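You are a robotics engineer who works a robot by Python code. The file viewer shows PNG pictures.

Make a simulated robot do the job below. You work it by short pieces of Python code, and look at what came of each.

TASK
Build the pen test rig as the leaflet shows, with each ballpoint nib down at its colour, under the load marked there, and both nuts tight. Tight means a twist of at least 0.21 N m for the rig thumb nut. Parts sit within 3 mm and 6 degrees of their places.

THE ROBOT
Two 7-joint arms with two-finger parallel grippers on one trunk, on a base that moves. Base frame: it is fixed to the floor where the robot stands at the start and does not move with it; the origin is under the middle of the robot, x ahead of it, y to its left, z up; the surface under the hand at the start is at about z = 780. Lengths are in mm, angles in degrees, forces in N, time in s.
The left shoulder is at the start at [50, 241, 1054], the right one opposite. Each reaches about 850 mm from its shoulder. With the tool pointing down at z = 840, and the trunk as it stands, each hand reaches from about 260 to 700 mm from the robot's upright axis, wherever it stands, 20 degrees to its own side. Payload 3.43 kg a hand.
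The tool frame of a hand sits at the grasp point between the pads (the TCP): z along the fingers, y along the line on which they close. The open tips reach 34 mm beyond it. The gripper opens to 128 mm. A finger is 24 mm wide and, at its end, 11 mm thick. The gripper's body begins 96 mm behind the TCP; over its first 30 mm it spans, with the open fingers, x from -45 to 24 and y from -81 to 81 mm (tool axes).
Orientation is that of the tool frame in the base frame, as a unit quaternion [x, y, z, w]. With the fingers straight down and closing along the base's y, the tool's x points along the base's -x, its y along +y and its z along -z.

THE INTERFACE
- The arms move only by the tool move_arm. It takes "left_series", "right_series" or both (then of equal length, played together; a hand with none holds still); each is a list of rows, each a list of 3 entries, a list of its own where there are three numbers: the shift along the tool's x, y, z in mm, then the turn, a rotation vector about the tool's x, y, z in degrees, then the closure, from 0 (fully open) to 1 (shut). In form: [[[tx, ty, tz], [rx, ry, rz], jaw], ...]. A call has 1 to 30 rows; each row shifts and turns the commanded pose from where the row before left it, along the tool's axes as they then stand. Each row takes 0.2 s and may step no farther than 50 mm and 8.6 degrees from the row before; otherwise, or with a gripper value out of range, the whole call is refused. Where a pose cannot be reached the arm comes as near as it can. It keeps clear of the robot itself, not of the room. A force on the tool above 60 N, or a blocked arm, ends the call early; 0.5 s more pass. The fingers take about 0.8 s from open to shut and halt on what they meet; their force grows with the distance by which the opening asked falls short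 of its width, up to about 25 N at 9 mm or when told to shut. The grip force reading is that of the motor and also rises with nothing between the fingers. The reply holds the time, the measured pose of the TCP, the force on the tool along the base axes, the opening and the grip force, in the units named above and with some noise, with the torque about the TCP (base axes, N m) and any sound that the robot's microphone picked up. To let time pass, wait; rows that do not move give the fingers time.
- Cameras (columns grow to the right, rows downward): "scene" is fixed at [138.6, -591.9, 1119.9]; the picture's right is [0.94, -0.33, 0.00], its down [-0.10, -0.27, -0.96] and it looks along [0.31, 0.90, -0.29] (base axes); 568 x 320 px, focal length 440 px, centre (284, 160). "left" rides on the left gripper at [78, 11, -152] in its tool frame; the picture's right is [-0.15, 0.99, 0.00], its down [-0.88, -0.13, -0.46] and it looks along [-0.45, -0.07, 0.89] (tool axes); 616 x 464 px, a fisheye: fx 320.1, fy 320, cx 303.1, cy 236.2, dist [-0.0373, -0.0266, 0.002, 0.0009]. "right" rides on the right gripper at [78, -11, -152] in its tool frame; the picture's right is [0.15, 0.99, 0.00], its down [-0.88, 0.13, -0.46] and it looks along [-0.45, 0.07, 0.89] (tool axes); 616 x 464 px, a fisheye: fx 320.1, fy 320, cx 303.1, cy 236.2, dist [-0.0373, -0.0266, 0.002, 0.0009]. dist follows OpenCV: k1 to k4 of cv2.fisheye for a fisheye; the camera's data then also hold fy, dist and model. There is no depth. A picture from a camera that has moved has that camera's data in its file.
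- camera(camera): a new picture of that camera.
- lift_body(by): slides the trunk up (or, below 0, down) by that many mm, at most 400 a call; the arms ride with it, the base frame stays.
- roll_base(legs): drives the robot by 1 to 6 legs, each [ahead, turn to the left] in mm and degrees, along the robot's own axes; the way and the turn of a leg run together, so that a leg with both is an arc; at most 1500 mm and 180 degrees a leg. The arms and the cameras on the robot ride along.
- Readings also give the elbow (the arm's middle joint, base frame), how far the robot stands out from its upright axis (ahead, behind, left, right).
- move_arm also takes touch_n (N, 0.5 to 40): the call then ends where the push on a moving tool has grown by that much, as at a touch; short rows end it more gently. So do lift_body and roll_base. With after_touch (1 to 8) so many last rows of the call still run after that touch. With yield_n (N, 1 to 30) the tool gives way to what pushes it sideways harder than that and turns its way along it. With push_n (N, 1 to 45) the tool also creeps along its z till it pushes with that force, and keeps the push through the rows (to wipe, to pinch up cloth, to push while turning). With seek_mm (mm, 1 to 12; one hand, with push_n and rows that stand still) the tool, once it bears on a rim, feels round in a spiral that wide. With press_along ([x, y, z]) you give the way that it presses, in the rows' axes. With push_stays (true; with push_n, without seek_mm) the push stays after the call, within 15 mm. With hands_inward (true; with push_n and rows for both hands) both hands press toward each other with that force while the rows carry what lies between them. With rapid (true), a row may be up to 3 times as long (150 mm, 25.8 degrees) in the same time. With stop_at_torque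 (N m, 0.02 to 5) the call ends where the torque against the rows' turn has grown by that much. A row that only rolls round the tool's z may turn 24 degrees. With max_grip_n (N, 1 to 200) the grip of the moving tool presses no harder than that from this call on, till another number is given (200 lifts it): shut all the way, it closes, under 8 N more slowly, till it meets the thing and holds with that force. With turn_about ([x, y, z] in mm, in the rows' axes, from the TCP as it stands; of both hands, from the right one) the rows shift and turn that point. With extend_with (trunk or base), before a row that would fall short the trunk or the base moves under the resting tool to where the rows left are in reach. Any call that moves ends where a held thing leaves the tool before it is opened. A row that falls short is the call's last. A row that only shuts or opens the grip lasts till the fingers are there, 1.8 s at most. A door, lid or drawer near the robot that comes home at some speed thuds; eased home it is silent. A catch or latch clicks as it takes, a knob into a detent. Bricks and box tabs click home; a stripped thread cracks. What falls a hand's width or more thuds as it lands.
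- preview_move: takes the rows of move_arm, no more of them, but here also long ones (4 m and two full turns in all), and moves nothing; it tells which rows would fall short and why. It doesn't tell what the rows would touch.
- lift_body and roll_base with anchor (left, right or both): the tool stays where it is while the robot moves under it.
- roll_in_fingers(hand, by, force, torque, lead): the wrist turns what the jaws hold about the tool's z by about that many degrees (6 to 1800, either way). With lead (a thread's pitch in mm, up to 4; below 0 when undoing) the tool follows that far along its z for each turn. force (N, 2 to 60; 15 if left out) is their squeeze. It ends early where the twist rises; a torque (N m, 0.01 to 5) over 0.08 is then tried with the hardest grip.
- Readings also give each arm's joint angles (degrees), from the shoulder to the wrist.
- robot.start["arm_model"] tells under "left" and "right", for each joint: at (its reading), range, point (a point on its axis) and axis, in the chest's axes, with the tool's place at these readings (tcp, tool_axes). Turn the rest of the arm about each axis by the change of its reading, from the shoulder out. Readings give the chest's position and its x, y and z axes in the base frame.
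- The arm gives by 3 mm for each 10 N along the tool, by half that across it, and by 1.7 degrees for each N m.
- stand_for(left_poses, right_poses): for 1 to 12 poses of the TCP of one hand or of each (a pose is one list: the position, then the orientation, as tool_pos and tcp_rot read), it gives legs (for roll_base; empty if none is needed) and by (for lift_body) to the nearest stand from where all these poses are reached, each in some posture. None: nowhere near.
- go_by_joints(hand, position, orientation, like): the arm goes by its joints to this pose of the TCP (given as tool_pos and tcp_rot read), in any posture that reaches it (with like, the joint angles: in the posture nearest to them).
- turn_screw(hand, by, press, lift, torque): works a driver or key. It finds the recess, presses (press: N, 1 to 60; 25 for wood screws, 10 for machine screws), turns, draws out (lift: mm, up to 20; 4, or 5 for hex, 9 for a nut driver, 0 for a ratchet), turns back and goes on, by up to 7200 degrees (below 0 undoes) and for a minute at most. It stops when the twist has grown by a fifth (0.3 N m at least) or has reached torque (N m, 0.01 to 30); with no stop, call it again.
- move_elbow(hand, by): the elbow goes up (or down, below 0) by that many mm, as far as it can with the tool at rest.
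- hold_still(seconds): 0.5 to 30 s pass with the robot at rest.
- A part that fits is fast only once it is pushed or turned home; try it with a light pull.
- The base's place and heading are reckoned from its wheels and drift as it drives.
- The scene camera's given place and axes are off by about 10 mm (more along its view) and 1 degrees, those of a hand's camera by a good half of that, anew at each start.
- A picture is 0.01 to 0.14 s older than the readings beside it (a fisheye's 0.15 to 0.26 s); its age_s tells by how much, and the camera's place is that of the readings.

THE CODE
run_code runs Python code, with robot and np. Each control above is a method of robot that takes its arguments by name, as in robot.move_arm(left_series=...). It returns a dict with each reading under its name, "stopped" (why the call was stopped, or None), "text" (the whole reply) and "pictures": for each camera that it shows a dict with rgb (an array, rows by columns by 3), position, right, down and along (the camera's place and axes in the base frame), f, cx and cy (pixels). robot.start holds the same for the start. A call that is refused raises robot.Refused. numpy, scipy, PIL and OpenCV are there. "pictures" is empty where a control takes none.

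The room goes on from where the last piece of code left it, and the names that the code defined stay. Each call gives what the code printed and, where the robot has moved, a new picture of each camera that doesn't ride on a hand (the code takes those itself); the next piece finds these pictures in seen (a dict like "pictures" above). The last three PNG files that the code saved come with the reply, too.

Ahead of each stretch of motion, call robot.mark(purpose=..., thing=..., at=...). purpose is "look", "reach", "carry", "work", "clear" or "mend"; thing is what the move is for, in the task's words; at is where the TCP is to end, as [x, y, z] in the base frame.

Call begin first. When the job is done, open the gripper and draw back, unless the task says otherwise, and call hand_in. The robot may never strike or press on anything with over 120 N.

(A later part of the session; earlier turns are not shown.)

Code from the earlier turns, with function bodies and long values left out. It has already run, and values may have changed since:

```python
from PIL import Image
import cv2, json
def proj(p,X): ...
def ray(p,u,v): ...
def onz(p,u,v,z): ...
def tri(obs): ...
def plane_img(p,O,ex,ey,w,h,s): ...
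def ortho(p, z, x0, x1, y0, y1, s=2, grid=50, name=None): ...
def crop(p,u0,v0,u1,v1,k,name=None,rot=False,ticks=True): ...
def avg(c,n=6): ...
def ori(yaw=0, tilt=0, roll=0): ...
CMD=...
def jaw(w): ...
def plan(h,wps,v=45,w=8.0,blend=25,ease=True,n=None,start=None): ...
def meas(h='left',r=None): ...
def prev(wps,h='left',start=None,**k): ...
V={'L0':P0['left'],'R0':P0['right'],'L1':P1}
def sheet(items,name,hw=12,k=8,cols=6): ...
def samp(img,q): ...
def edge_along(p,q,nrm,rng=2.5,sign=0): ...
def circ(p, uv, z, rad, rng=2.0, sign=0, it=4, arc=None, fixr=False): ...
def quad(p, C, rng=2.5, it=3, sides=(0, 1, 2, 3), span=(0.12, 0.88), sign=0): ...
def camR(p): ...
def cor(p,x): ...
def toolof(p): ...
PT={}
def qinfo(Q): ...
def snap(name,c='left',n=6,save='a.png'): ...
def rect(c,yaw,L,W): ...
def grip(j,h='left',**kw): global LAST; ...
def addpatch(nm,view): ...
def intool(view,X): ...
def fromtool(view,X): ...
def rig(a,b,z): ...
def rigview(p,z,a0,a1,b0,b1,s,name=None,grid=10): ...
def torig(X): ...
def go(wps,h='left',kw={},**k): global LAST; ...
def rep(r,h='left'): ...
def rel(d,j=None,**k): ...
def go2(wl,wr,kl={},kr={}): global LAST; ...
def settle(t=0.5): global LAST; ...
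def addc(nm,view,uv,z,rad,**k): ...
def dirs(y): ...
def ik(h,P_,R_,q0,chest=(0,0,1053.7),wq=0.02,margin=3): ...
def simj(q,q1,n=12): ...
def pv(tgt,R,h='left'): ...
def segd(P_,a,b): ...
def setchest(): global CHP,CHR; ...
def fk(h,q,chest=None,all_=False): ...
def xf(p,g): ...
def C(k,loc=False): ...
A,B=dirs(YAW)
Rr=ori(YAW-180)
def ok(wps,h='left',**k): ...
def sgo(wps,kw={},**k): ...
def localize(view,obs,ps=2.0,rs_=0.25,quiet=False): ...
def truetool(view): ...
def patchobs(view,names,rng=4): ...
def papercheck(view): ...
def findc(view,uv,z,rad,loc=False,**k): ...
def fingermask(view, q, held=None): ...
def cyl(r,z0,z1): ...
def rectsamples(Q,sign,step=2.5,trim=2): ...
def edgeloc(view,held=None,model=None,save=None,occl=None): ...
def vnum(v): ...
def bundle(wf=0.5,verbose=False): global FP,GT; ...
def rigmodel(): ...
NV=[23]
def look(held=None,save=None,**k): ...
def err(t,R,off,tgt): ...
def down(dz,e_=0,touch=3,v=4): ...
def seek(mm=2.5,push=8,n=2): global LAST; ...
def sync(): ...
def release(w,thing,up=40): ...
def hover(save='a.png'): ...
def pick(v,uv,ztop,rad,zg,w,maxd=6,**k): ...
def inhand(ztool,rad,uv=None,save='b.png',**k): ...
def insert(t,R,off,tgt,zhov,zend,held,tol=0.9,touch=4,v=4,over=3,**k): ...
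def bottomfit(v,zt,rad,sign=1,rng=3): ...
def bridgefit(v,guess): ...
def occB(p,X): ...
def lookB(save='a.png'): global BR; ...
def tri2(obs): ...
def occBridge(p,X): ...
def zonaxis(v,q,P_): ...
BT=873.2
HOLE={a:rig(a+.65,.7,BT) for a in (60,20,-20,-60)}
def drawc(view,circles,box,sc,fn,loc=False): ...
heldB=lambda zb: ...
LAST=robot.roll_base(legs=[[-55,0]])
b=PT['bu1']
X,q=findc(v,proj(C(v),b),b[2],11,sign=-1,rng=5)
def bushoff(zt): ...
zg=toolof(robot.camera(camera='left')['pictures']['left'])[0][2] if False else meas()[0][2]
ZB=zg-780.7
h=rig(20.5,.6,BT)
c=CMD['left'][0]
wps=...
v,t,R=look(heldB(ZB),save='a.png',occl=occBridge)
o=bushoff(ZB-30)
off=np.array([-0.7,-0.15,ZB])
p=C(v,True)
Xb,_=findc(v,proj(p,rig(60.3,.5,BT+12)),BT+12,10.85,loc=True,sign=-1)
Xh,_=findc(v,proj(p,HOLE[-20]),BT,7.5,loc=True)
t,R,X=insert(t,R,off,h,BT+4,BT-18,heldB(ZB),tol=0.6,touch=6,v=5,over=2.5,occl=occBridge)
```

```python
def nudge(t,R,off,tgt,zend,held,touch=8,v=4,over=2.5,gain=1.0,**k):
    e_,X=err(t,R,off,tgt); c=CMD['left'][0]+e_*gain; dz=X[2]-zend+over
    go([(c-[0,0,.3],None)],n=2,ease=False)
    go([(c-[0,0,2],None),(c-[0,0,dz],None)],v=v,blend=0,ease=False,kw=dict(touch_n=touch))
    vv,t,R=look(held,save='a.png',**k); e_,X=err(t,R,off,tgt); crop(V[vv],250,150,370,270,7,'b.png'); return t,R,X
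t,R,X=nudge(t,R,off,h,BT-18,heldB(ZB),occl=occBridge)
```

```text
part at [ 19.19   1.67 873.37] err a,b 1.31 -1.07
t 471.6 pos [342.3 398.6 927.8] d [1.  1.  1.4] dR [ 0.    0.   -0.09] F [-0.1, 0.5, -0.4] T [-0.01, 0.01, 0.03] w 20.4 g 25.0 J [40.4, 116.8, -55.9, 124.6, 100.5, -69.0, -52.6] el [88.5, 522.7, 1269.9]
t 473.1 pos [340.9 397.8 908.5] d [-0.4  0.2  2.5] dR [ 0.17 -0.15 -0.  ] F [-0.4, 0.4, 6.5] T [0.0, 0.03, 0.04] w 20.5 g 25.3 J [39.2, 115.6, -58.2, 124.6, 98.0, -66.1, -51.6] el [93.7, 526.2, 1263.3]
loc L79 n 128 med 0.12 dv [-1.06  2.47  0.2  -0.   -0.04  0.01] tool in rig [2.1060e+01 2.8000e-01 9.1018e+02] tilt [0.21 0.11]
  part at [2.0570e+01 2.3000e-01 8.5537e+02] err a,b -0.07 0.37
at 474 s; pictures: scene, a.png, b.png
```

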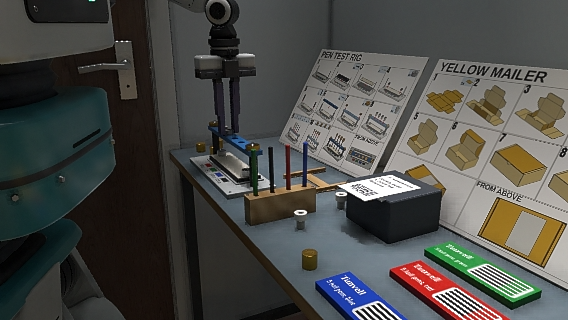

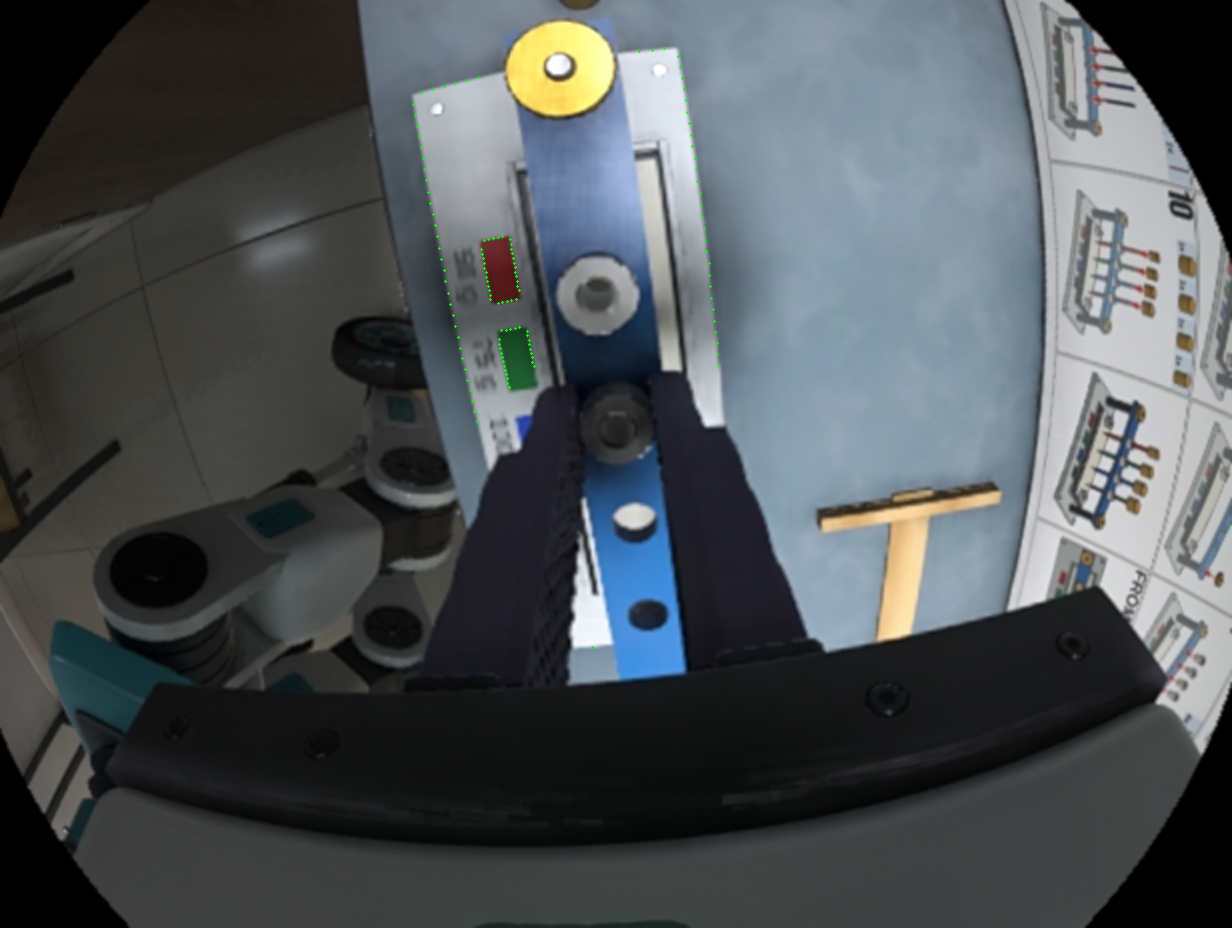

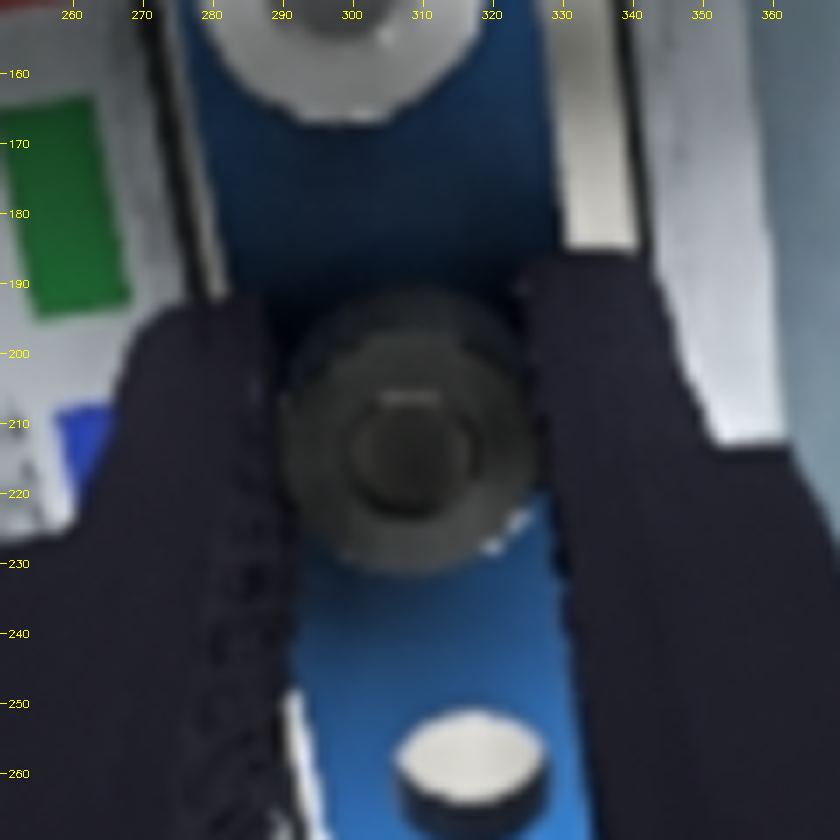

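```python
release(36,"bushing",25)
b=PT['bu3']+[1,0.5,0]; c=CMD['left'][0]
robot.mark(purpose="reach",thing="bushing",at=[b[0],b[1],835])
wps=[(c+[0,0,28],None,None),(np.r_[b[:2]+[-8,35],930],Rr,jaw(40)),(np.r_[b[:2],862],Rr,jaw(40))]
sgo(wps,v=42,blend=22)
v=hover(); X,q=findc(v,proj(C(v),b),810.1,11,sign=-1,rng=5)
drawc(v,[(X,10.9)],(270,160,350,240),10,'b.png')
```

```text
t 474.8 pos [340.8 397.7 908.5] d [-0.5  0.1  2.5] dR [ 0.    0.   -0.09] F [0.0, 0.7, -1.0] T [0.02, 0.0, 0.0] w 35.6 g 0.0 J [39.2, 115.7, -58.2, 124.7, 98.1, -66.2, -51.6] el [96.4, 524.1, 1263.2]
t 477.4 pos [488.8 106.9 862.6] d [-1.2 -0.5  0.6] dR [ 0.09 -0.08 -0.  ] F [0.3, 0.5, 0.8] T [0.0, -0.01, -0.02] w 40.0 g 0.0 J [60.4, 44.0, -60.6, 94.9, 69.7, -99.2, -21.1] el [333.2, 361.8, 1057.0]
L80 [489.6 107.8 862.6]
circle [307.2 198.1] r 11.11 e 0.31 [489.19 106.87 810.1 ] tool [-0.9  -0.73 52.48]
at 478 s; pictures: scene, a.png, b.png
```

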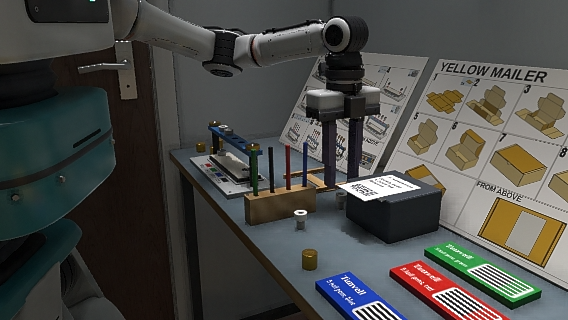

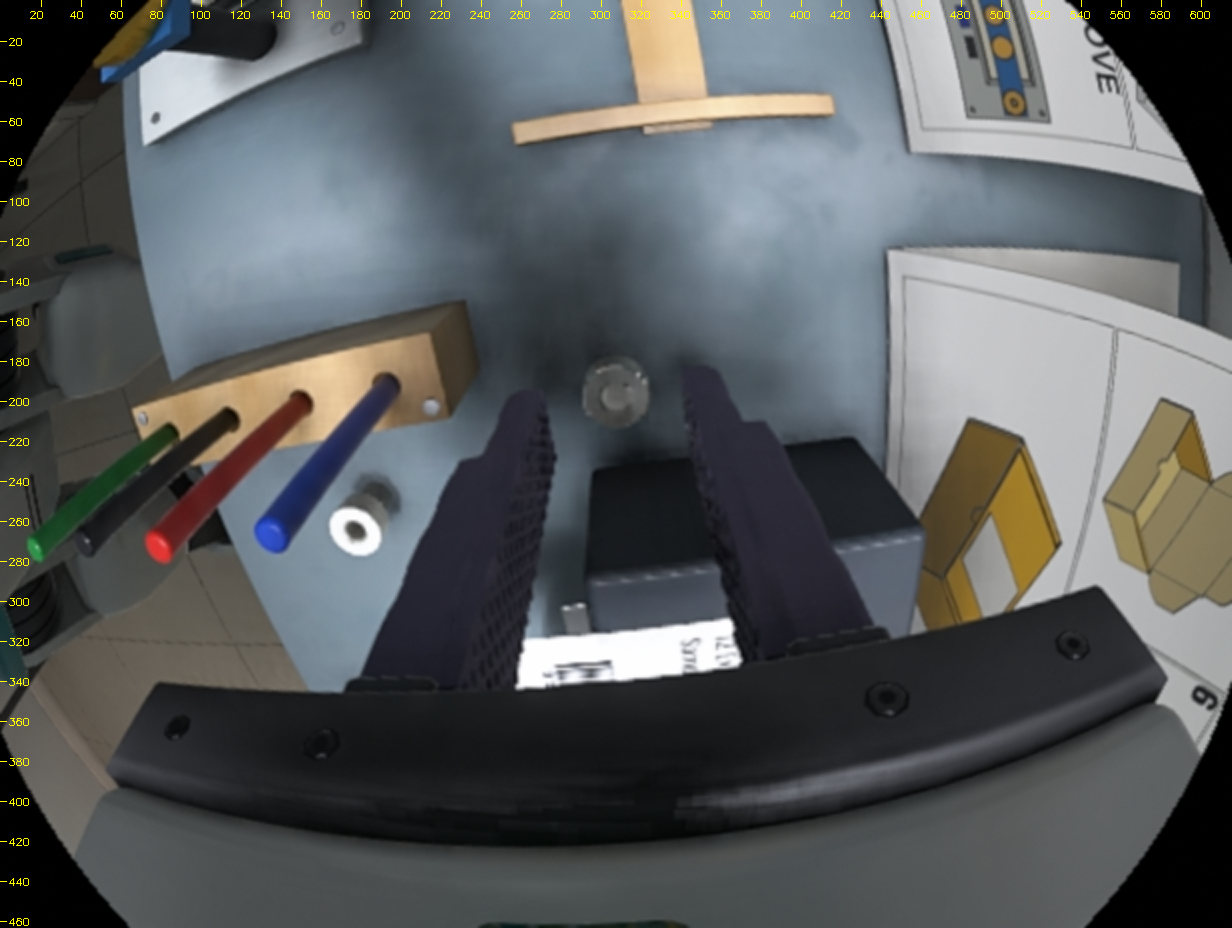

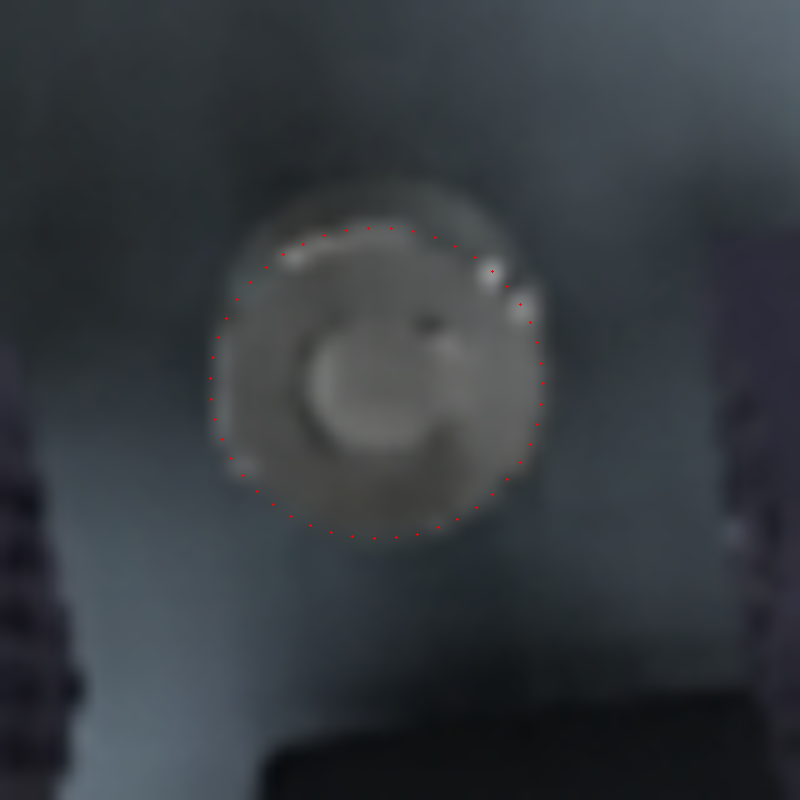

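```python
robot.mark(purpose="reach",thing="bushing",at=[489.2,106.9,835])
pick(v,q,810.1,11,835.3,32,sign=-1,rng=3)
ZB=meas()[0][2]-780.7; print(ZB)
h=rig(-19.5,.6,BT); c=CMD['left'][0]
robot.mark(purpose="carry",thing="bushing",at=[h[0],h[1],BT+ZB-18])
wps=[(c+[0,3,45],None),(np.r_[c[:2]+[-14,55],935],None),(rig(-45,18,950),None),(np.r_[(h+.5*B-1*A)[:2],BT+ZB+7],None)]
sgo(wps,v=40,blend=30)
v,t,R=look(heldB(ZB),save='a.png',occl=occBridge)
o=bushoff(ZB-30)
e_,X=err(t,R,np.r_[o[:2],ZB],h)
```

```text
circle [307.2 198.1] r 11.1 e 0.33 [489.18 106.86 810.1 ] tool [-0.91 -0.74 52.48]
offset [-0.4 -1.   0. ]
t 479.0 pos [489.8 106.5 835.1] d [ 0.3  0.1 -0.2] dR [-0.08 -0.09 -0.  ] F [-0.7, -0.5, 0.4] T [0.02, -0.04, -0.02] w 32.5 g 0.0 J [57.9, 43.7, -61.6, 93.5, 67.6, -95.9, -22.1] el [327.4, 359.6, 1047.5]
t 479.8 pos [489.8 106.6 835.1] d [ 0.3  0.2 -0.2] dR [-0.08 -0.09 -0.  ] F [-0.1, 0.9, -0.3] T [0.0, 0.01, 0.01] w 20.8 g 24.7 J [57.9, 43.8, -61.6, 93.5, 67.6, -95.9, -22.1] el [327.4, 359.6, 1047.5]
54.39999999999998
t 482.4 pos [346.3 357.3 935.7] d [0.3 0.2 1.1] dR [-0.07 -0.25 -0.  ] F [-0.5, -0.8, -0.4] T [-0.01, -0.04, 0.01] w 20.8 g 24.7 J [53.7, 108.0, -59.6, 128.1, 95.6, -79.9, -42.4] el [108.7, 533.6, 1222.4]
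loc L81 n 181 med 0.13 dv [-1.8   2.22 -0.4  -0.02 -0.01 -0.09] tool in rig [-2.0170e+01  4.7000e-01  9.3656e+02] tilt [0.1  0.08]
L82 rear arc [-0.61  0.08 24.4 ] 0.18 [308.6 214.4]
  part at [-2.0690e+01  6.3000e-01  8.8216e+02] err a,b 1.19 -0.03
at 483 s; pictures: scene, a.png, b.png
```

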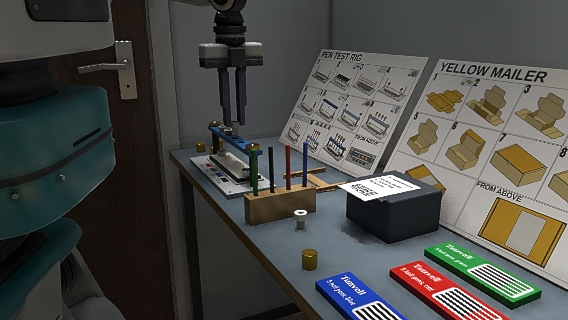

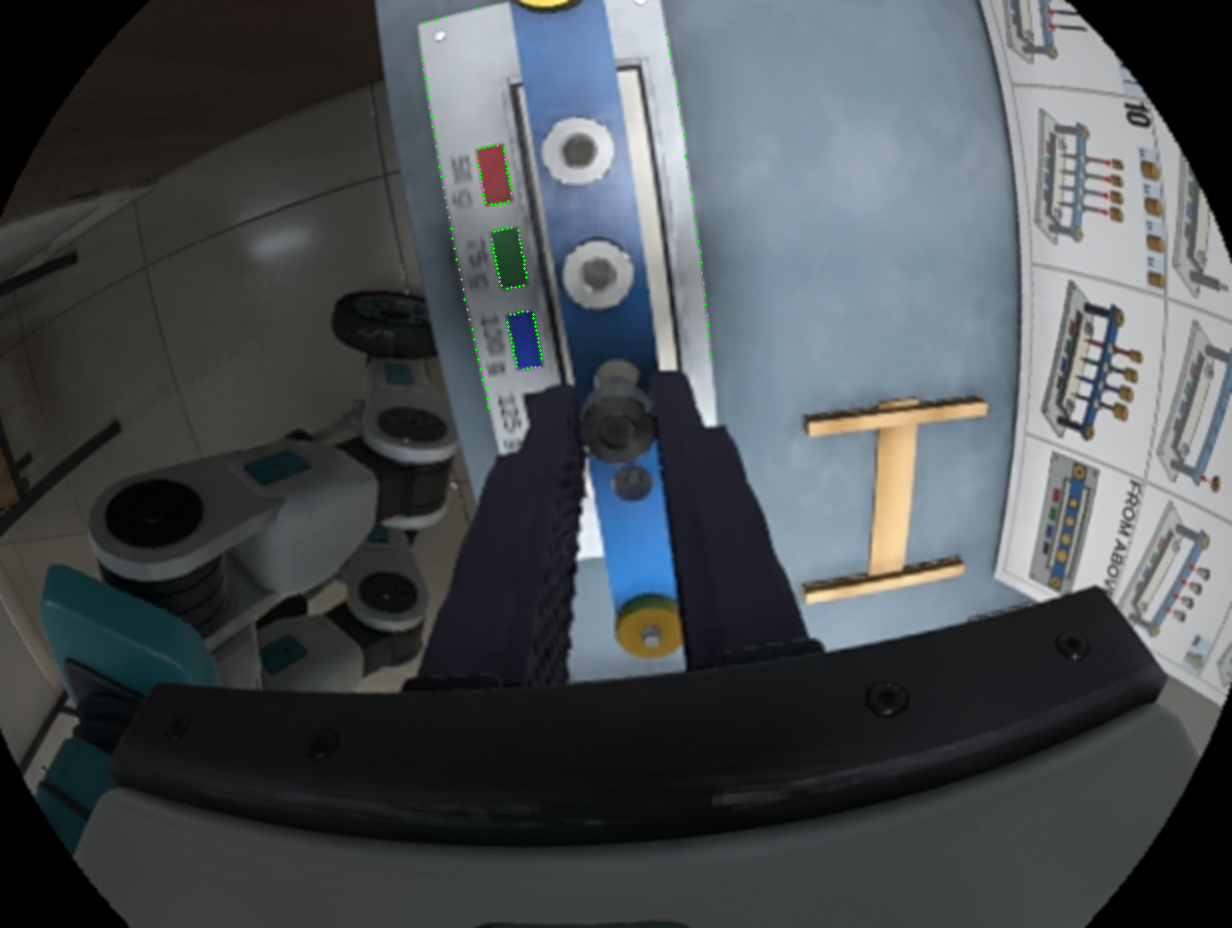

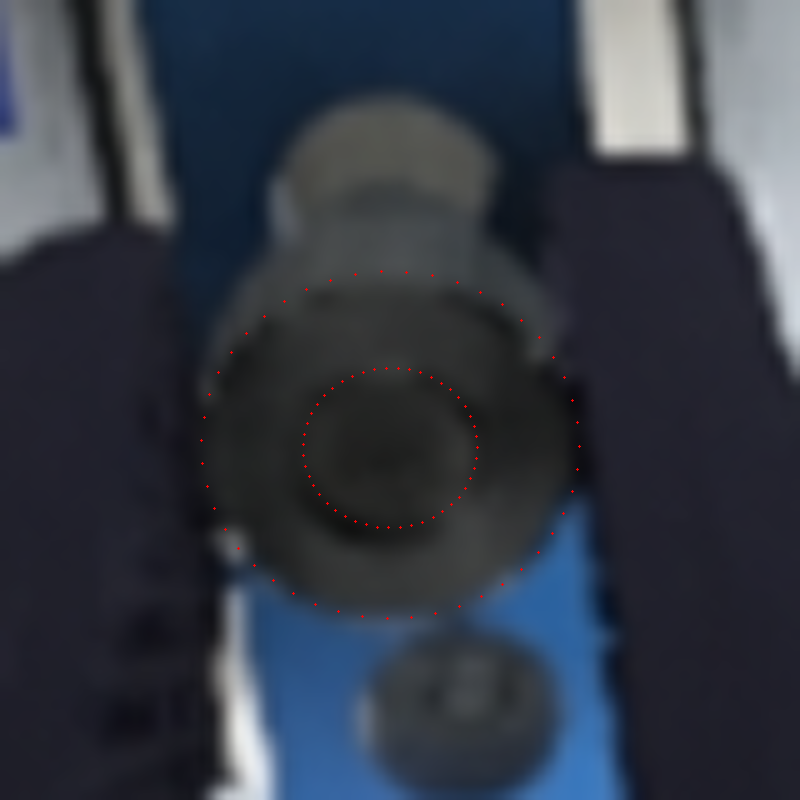

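```python
off=np.array([-0.7,-0.15,ZB])
t,R,X=insert(t,R,off,h,BT+2.5,BT-18,heldB(ZB),tol=0.6,touch=7,v=5,over=2.5,occl=occBridge)
```

```text
part at [-2.0770e+01  4.0000e-01  8.8216e+02] err a,b 1.27 0.2
t 484.0 pos [346.2 358.6 927.4] d [ 0.2  0.2 -0.7] dR [-0.08 -0.09 -0.  ] F [0.2, 0.5, -0.9] T [0.01, 0.01, -0.02] w 20.8 g 25.1 J [53.0, 107.8, -60.6, 127.9, 94.7, -78.6, -42.4] el [108.5, 534.1, 1219.0]
loc L83 n 177 med 0.12 dv [-1.34  1.23 -0.55  0.03  0.04 -0.12] tool in rig [-1.9330e+01  6.8000e-01  9.2909e+02] tilt [0.15 0.07]
  part at [-1.9890e+01  6.0000e-01  8.7469e+02] err a,b 0.39 0.0
t 485.6 pos [347.6 357.8 925. ] d [ 1.6 -0.8 -0.1] dR [-0.07 -0.25 -0.  ] F [-0.5, -0.4, 1.7] T [-0.01, 0.02, -0.01] w 20.8 g 25.2 J [52.6, 107.8, -60.9, 127.9, 94.3, -78.1, -42.4] el [108.7, 530.7, 1224.6]
  | stopped in row 3 (left hand): the force on the tool changed by as much as was asked; the commanded pose now lies on the row's line, as far along as the tool got
loc L84 n 177 med 0.11 dv [-1.66  1.   -0.47  0.03  0.   -0.08] tool in rig [-1.8870e+01  7.4000e-01  9.2632e+02] tilt [0.15 0.07]
  part at [-1.9430e+01  6.6000e-01  8.7192e+02] err a,b -0.07 -0.06
at 486 s; pictures: scene, a.png, b.png
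```

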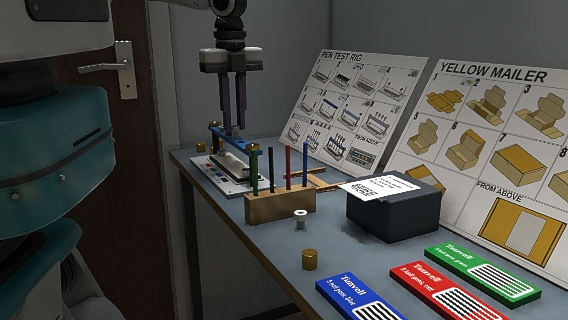

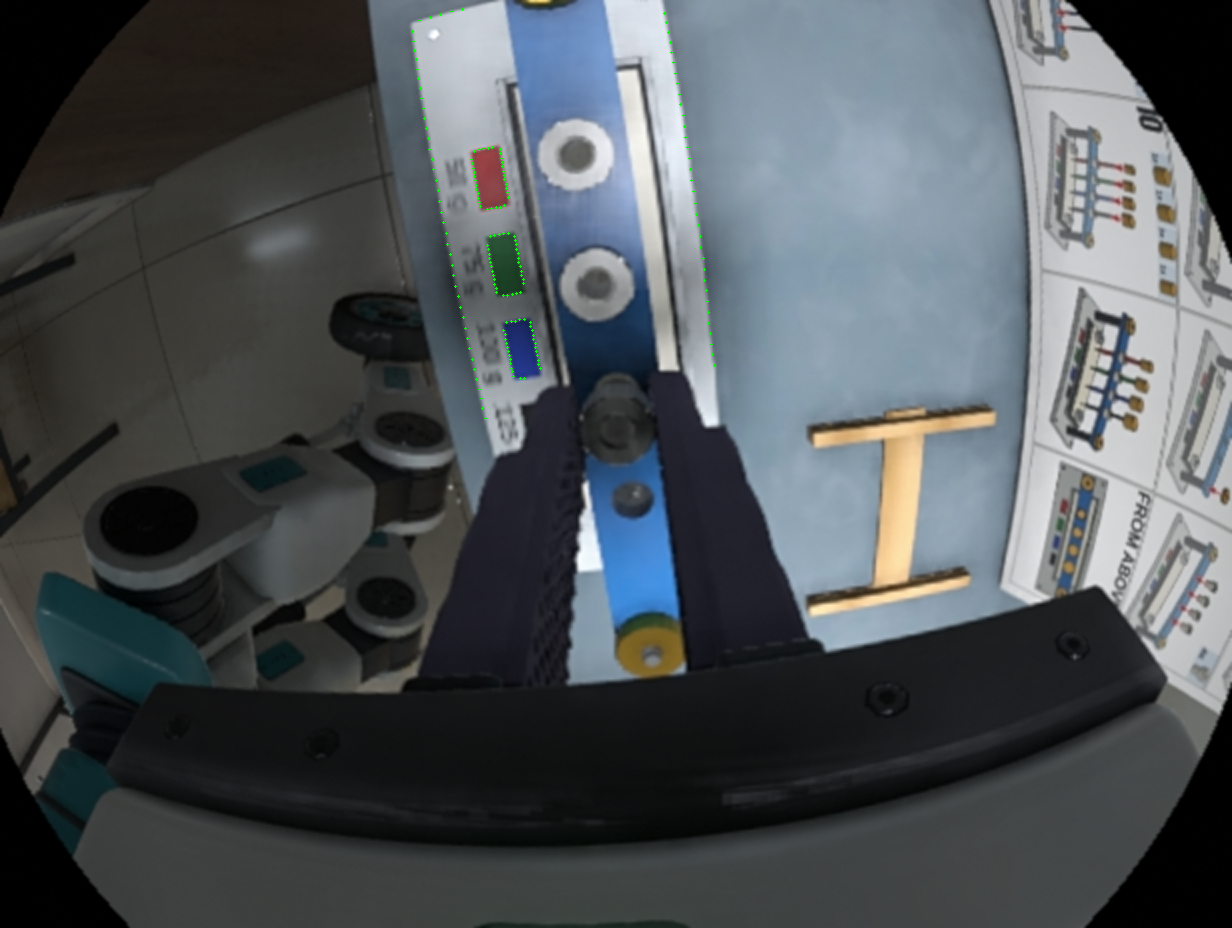

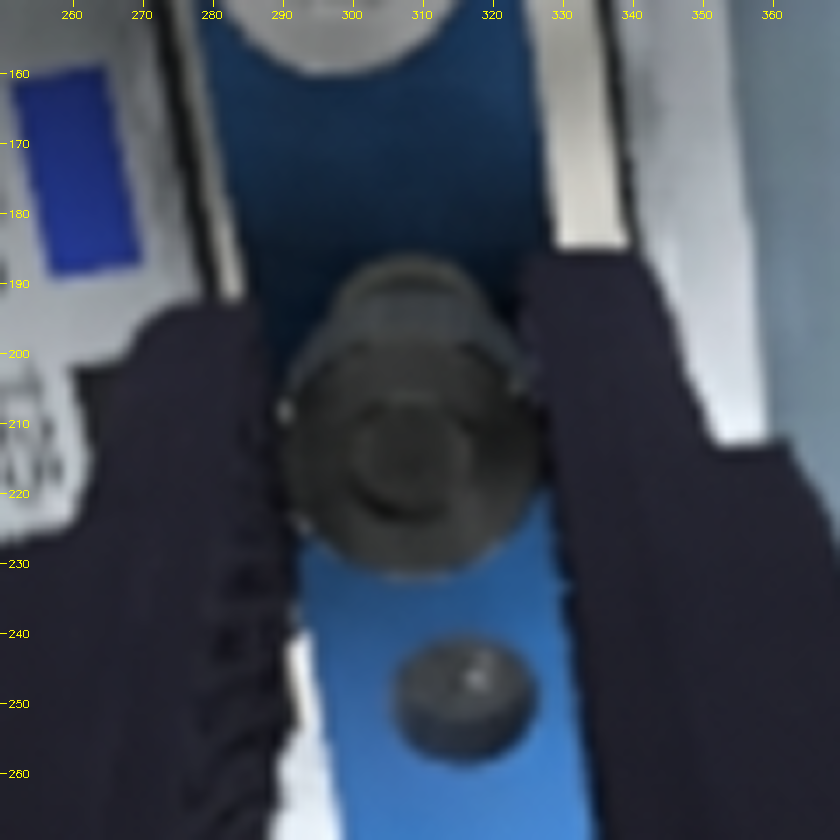

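```python
t,R,X=nudge(t,R,off,rig(-19.0,.5,BT),BT-18,heldB(ZB),touch=9,occl=occBridge)
```

```text
part at [-1.9430e+01  6.6000e-01  8.7192e+02] err a,b 0.43 -0.16
t 486.5 pos [347.5 358.  925.1] d [ 1.7 -1.   0.3] dR [-0.08 -0.09 -0.  ] F [0.2, 0.1, -0.3] T [-0.03, -0.01, -0.02] w 20.8 g 25.3 J [52.7, 107.8, -60.9, 127.9, 94.3, -78.1, -42.4] el [108.7, 530.7, 1224.6]
t 487.5 pos [346.9 359.9 926.3] d [1.1 0.9 1.5] dR [ 0.33 -0.14 -0.09] F [0.5, 2.0, -0.1] T [0.11, -0.02, -0.01] w 20.7 g 25.3 J [52.4, 107.8, -60.7, 127.9, 94.1, -78.1, -42.3] el [108.7, 530.7, 1224.6]
  | stopped in row 3 (left hand): the force on the tool changed by as much as was asked; the commanded pose now lies on the row's line, as far along as the tool got
loc L85 n 174 med 0.12 dv [-1.34  1.6  -0.96  0.08 -0.04 -0.03] tool in rig [-17.57   1.05 925.99] tilt [0.31 0.16]
  part at [-17.97   1.05 871.58] err a,b -1.03 -0.55
at 488 s; pictures: scene, a.png, b.png
```

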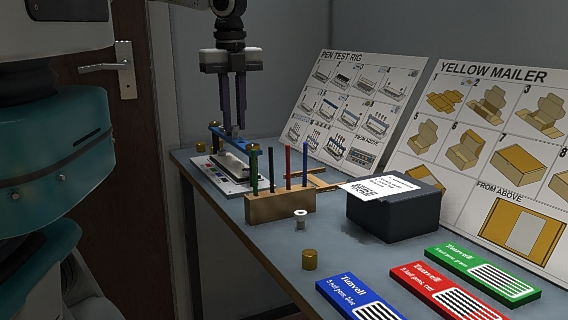

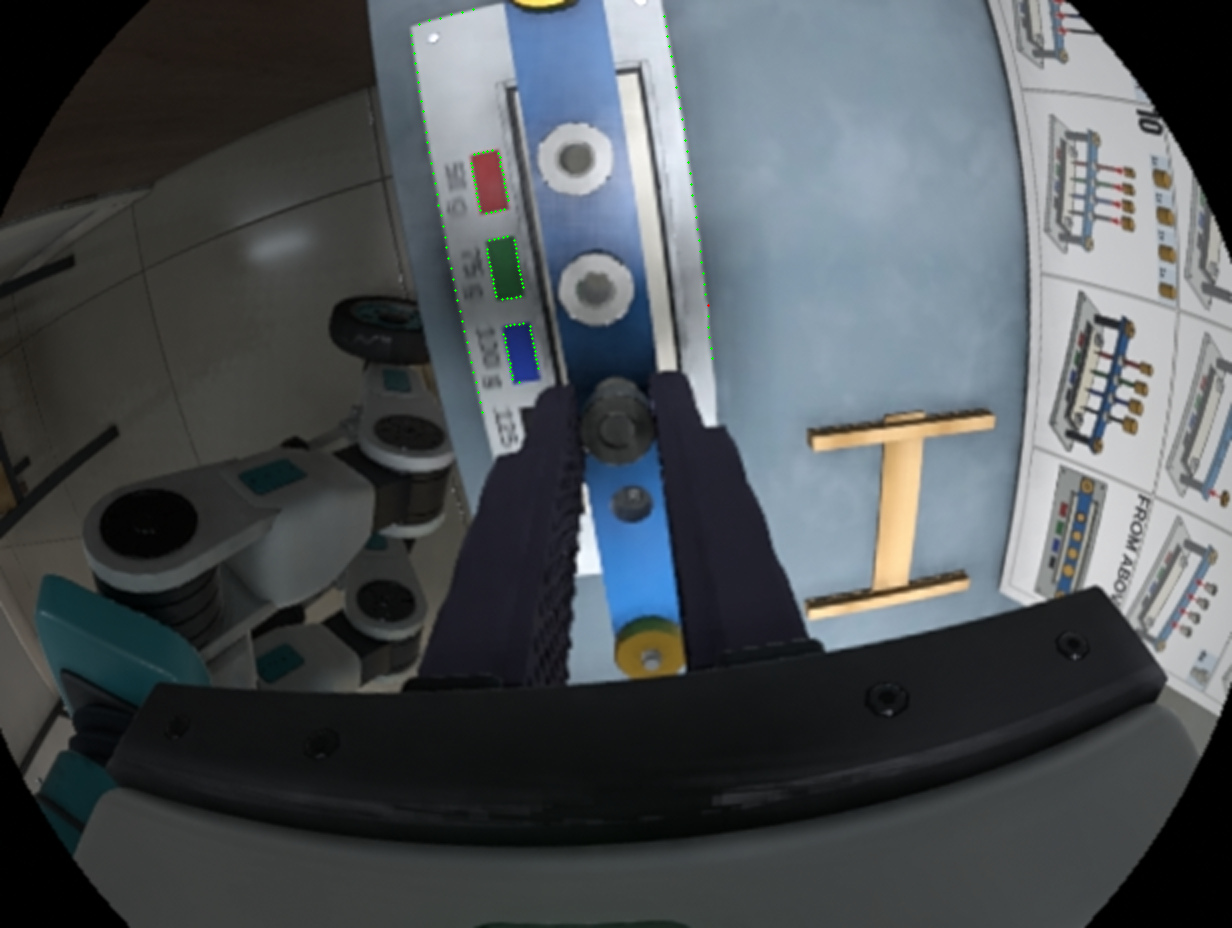

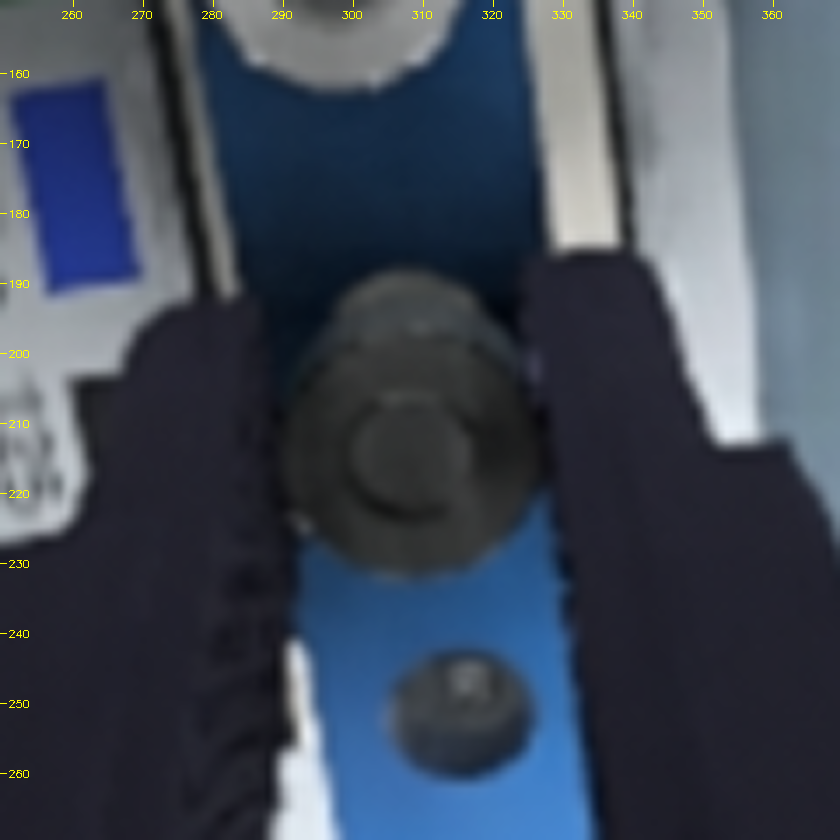

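```python
rep(LAST); print(LAST['left_mean force'])
def big(view,box=(280,170,340,240),sc=13,g=1.8):
    im=V[view]['rgb'][box[1]:box[3],box[0]:box[2]].astype(float); im=np.clip(im*g,0,255).astype(np.uint8)
    return cv2.resize(im,None,fx=sc,fy=sc,interpolation=cv2.INTER_CUBIC)
Image.fromarray(np.hstack([big(k,sc=7,g=2.5) for k in ('L70','L78','L84','L85')])).save('a.png')
Image.fromarray(np.hstack([big(k,sc=7,g=2.5) for k in ('L69','L77','L81','L83')])).save('b.png')
```

```text
t 488.1 pos [346.8 359.9 926.3] d [1.  0.9 1.5] dR [ 0.25 -0.07 -0.09] F [1.5, 3.0, 0.0] T [0.14, -0.04, -0.01] w 20.7 g 25.3 J [52.4, 107.8, -60.8, 128.0, 94.0, -78.0, -42.3] el [111.8, 532.4, 1223.9]
[0.17, 2.47, 0.32]
at 488 s; pictures: a.png, b.png
```

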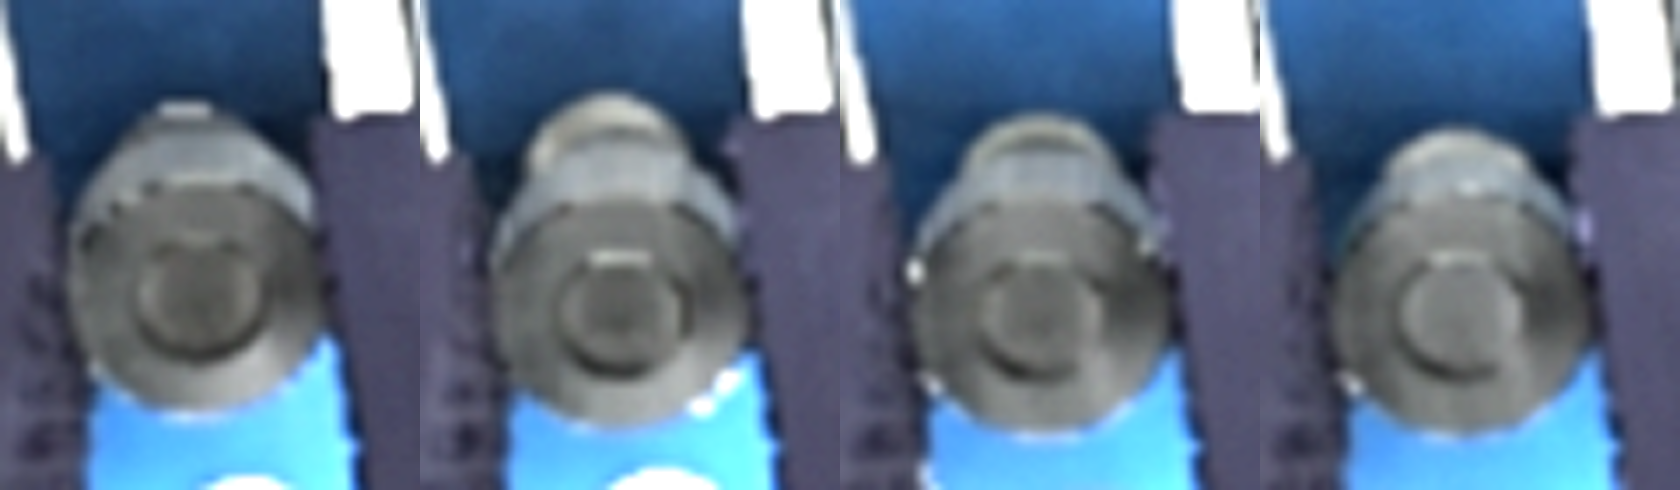

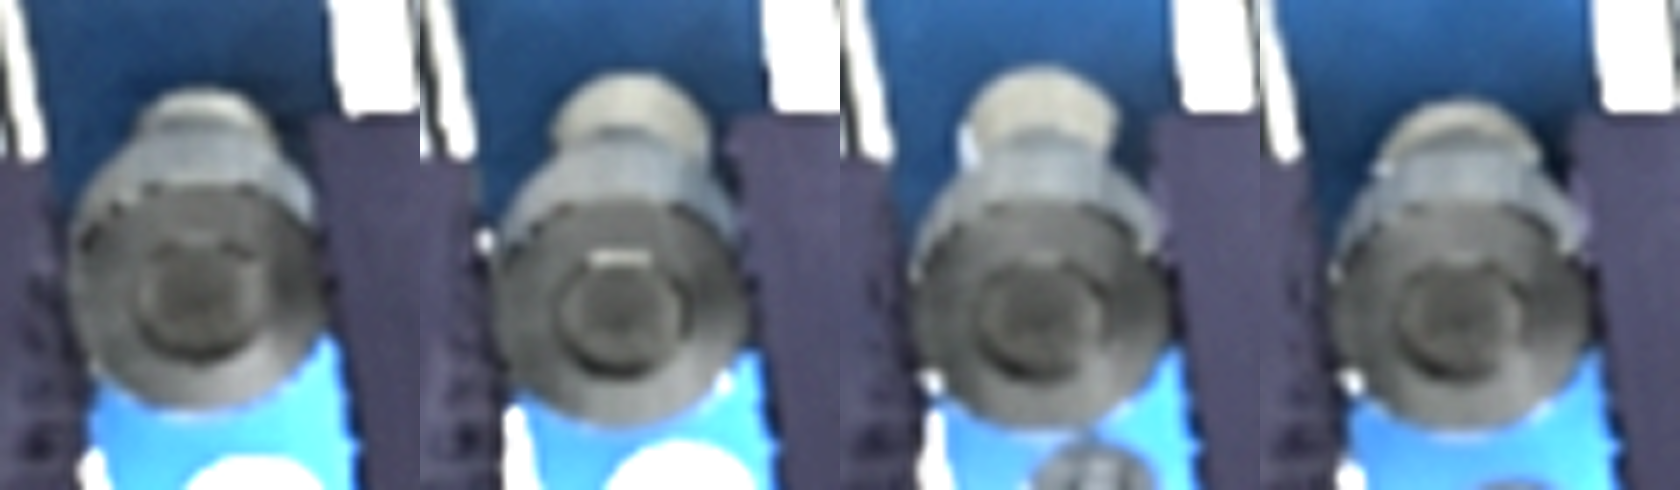

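```python
down(17.0,0.7*A,touch=9,v=4)
v,t,R=look(heldB(ZB),save='a.png',occl=occBridge); e_,X=err(t,R,off,h); print(LAST['left_mean force'])
```

```text
t 489.1 pos [346.6 360.1 925.9] d [0.8 1.1 1.1] dR [ 0.09 -0.08 -0.16] F [0.7, 0.8, 1.7] T [0.01, -0.01, 0.0] w 20.7 g 24.5 J [52.3, 108.0, -60.8, 127.8, 94.3, -77.7, -42.6] el [107.8, 531.9, 1223.2]
  | stopped in row 3 (left hand): the force on the tool changed by as much as was asked; the commanded pose now lies on the row's line, as far along as the tool got
loc L86 n 173 med 0.11 dv [-0.87  1.43  0.32 -0.01  0.01 -0.09] tool in rig [-1.742e+01  8.800e-01  9.256e+02] tilt [0.15 0.1 ]
  part at [-1.798e+01  8.300e-01  8.712e+02] err a,b -1.52 -0.23
[-0.2, 0.61, 0.82]
at 490 s; pictures: scene, a.png
```

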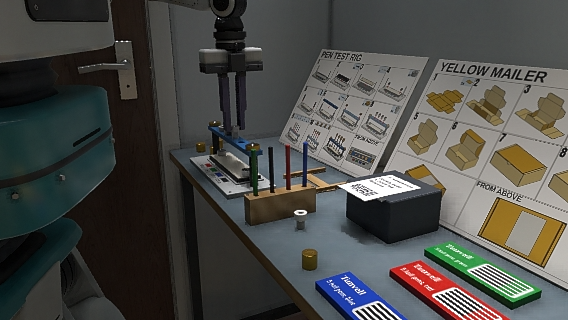

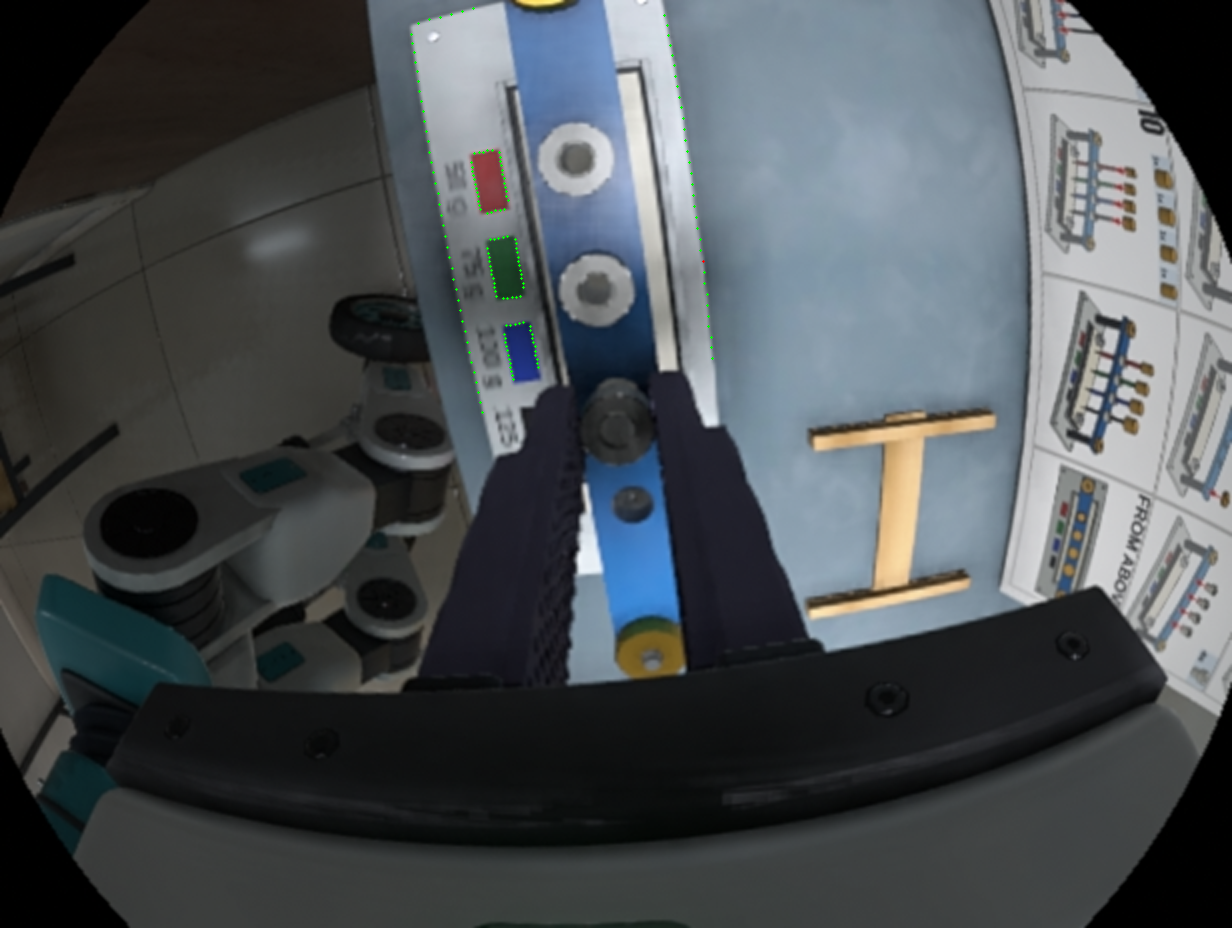

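```python
def drawc(view,circles,box,sc,fn,loc=False,g=1.0,ret=False):
    p=C(view,loc); x0,y0,x1,y1=box
    im=cv2.resize(np.clip(p['rgb'][y0:y1,x0:x1].astype(float)*g,0,255).astype(np.uint8),None,fx=sc,fy=sc,interpolation=cv2.INTER_CUBIC).copy()
    cols=[(255,0,0),(0,255,0),(255,255,0),(255,0,255),(0,255,255),(255,128,0)]
    for i,(c,r) in enumerate(circles):
        a=np.linspace(0,6.283,48); X=np.array(c)+np.stack([r*np.cos(a),r*np.sin(a),0*a],1); q=proj(p,X)
        for u in q: cv2.circle(im,(int((u[0]-x0+.5)*sc),int((u[1]-y0+.5)*sc)),1,cols[i%6],-1)
    if ret: return im
    Image.fromarray(im).save(fn)
p=snap('L87',n=16,save=None); t,R=edgeloc('L87',held=heldB(ZB),occl=occBridge); NV[0]=88
ims=[]
for k,hh,zb in (('L87',rig(-19.4,.6,BT),ZB),('L81',rig(-19.4,.6,BT),ZB),('L77',rig(20.5,.6,BT),54.8)):
    t,R=truetool(k)
    ims.append(drawc(k,[(hh,7.5),(t+R.apply([-.7,-.15,zb-30]),10.85),(t+R.apply([-.7,-.15,zb-18]),10.85),(t+R.apply([-.7,-.15,zb]),7)],(283,172,333,240),11,None,loc=True,g=2.5,ret=True))
Image.fromarray(np.hstack(ims)).save('a.png')
for a in (60,20):
    Xb,_=findc('L87',proj(C('L87',True),rig(a+.3,.5,BT+12)),BT+12,10.85,loc=True,sign=-1); print(torig(Xb))
Xb,_=findc('L87',proj(C('L87',True),HOLE[-60]),BT,7.5,loc=True,sign=1); print(torig(Xb))
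```

```text
loc L87 n 173 med 0.12 dv [-0.85  1.42  0.32 -0.01  0.   -0.1 ] tool in rig [-1.7420e+01  9.0000e-01  9.2559e+02] tilt [0.15 0.1 ]
circle [287.4  78.9] r 10.73 e 0.24 [335.04 436.79 885.2 ] tool [77.23 -0.65 40.22]
[5.993e+01 2.700e-01 8.852e+02]
circle [297.8 144.9] r 10.92 e 0.21 [339.96 397.21 885.2 ] tool [37.43 -0.75 40.12]
[2.005e+01 1.800e-01 8.852e+02]
circle [315.9 252. ] r 7.52 e 0.28 [350.4  318.64 873.2 ] tool [-41.7   -0.32  51.9 ]
[-5.921e+01  6.600e-01  8.732e+02]
at 490 s; pictures: a.png
```

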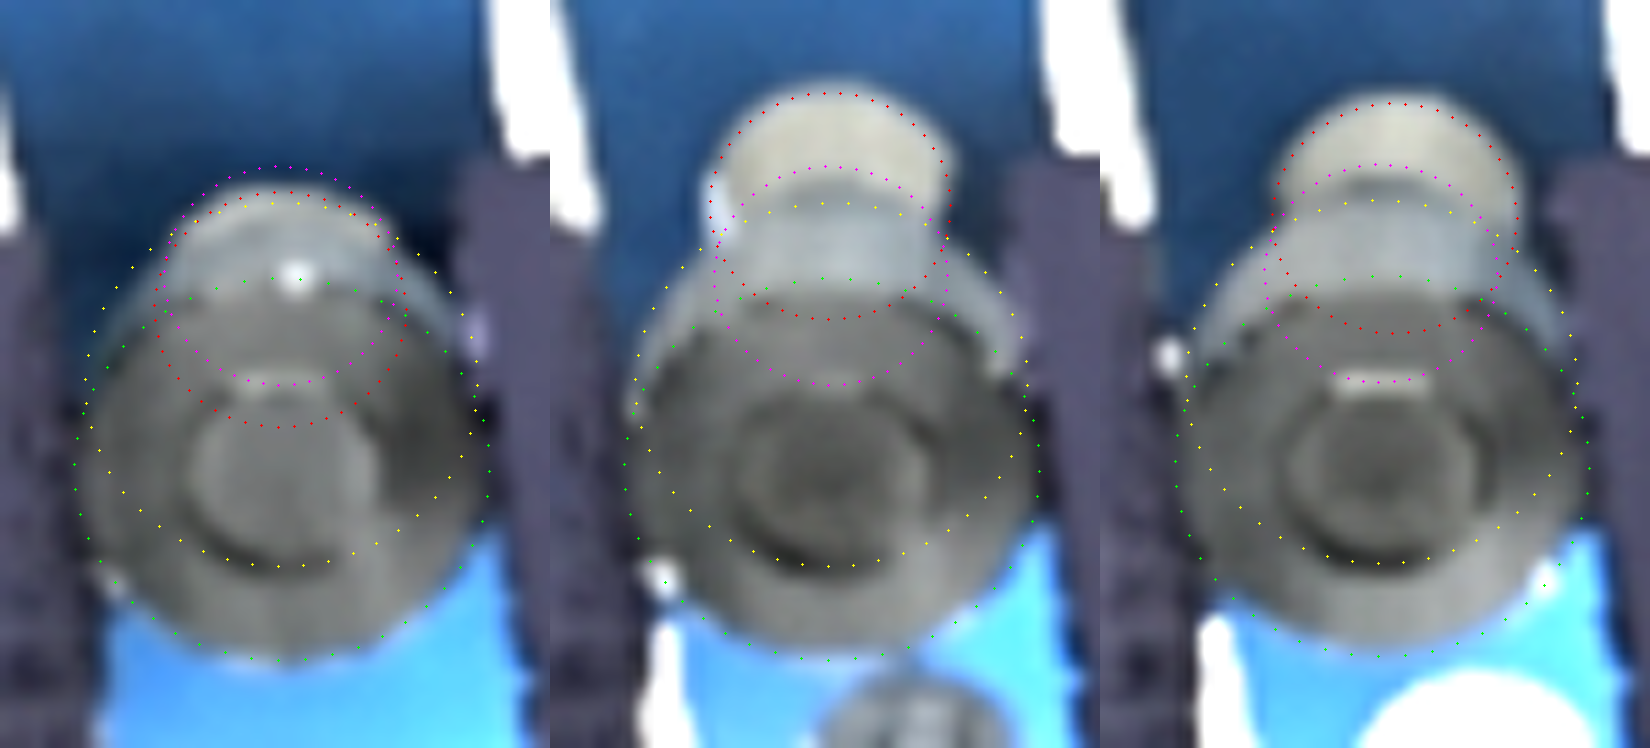

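```python
c=CMD['left'][0]+1.9*A-0.3*B
go([(c+[0,0,.6],None)],n=2,ease=False)
v,t,R=look(heldB(ZB),occl=occBridge); print(LAST['left_mean force'])
im1=drawc(v,[(rig(-19.4,.6,BT),7.5)],(283,172,333,240),11,None,loc=True,g=2.5,ret=True)
down(17.5,0,touch=9,v=4)
v,t,R=look(heldB(ZB),save='a.png',occl=occBridge); e_,X=err(t,R,off,h); print(LAST['left_mean force'])
Image.fromarray(np.hstack([im1,drawc(v,[(rig(-19.4,.6,BT),7.5)],(283,172,333,240),11,None,loc=True,g=2.5,ret=True)])).save('b.png')
```

```text
t 490.3 pos [345.3 362.4 923.6] d [ 0.1  1.6 -1.8] dR [-0.09  0.08 -0.16] F [0.5, 0.5, -0.9] T [-0.04, 0.0, 0.03] w 20.7 g 24.8 J [52.3, 108.5, -61.1, 127.8, 94.5, -77.4, -43.2] el [103.7, 534.4, 1225.2]
loc L88 n 174 med 0.11 dv [-1.23  2.26  0.    0.03 -0.04  0.03] tool in rig [-1.5430e+01  3.4000e-01  9.2542e+02] tilt [0.12 0.06]
[0.22, -0.07, -0.16]
t 492.1 pos [346.3 360.2 910. ] d [ 1.1 -0.6  2.1] dR [-0.23 -0.26 -0.09] F [2.4, -2.6, 2.8] T [-0.11, -0.03, 0.02] w 20.7 g 25.3 J [51.1, 108.0, -63.2, 127.8, 92.6, -74.4, -42.8] el [110.9, 531.2, 1222.8]
loc L89 n 167 med 0.11 dv [-0.86  1.57  0.25  0.06  0.02 -0.09] tool in rig [-1.642e+01  1.400e-01  9.104e+02] tilt [-0.21  0.23]
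  part at [-1.732e+01  2.100e-01  8.560e+02] err a,b -2.18 0.39
[0.83, -3.19, 2.29]
at 493 s; pictures: scene, a.png, b.png
```

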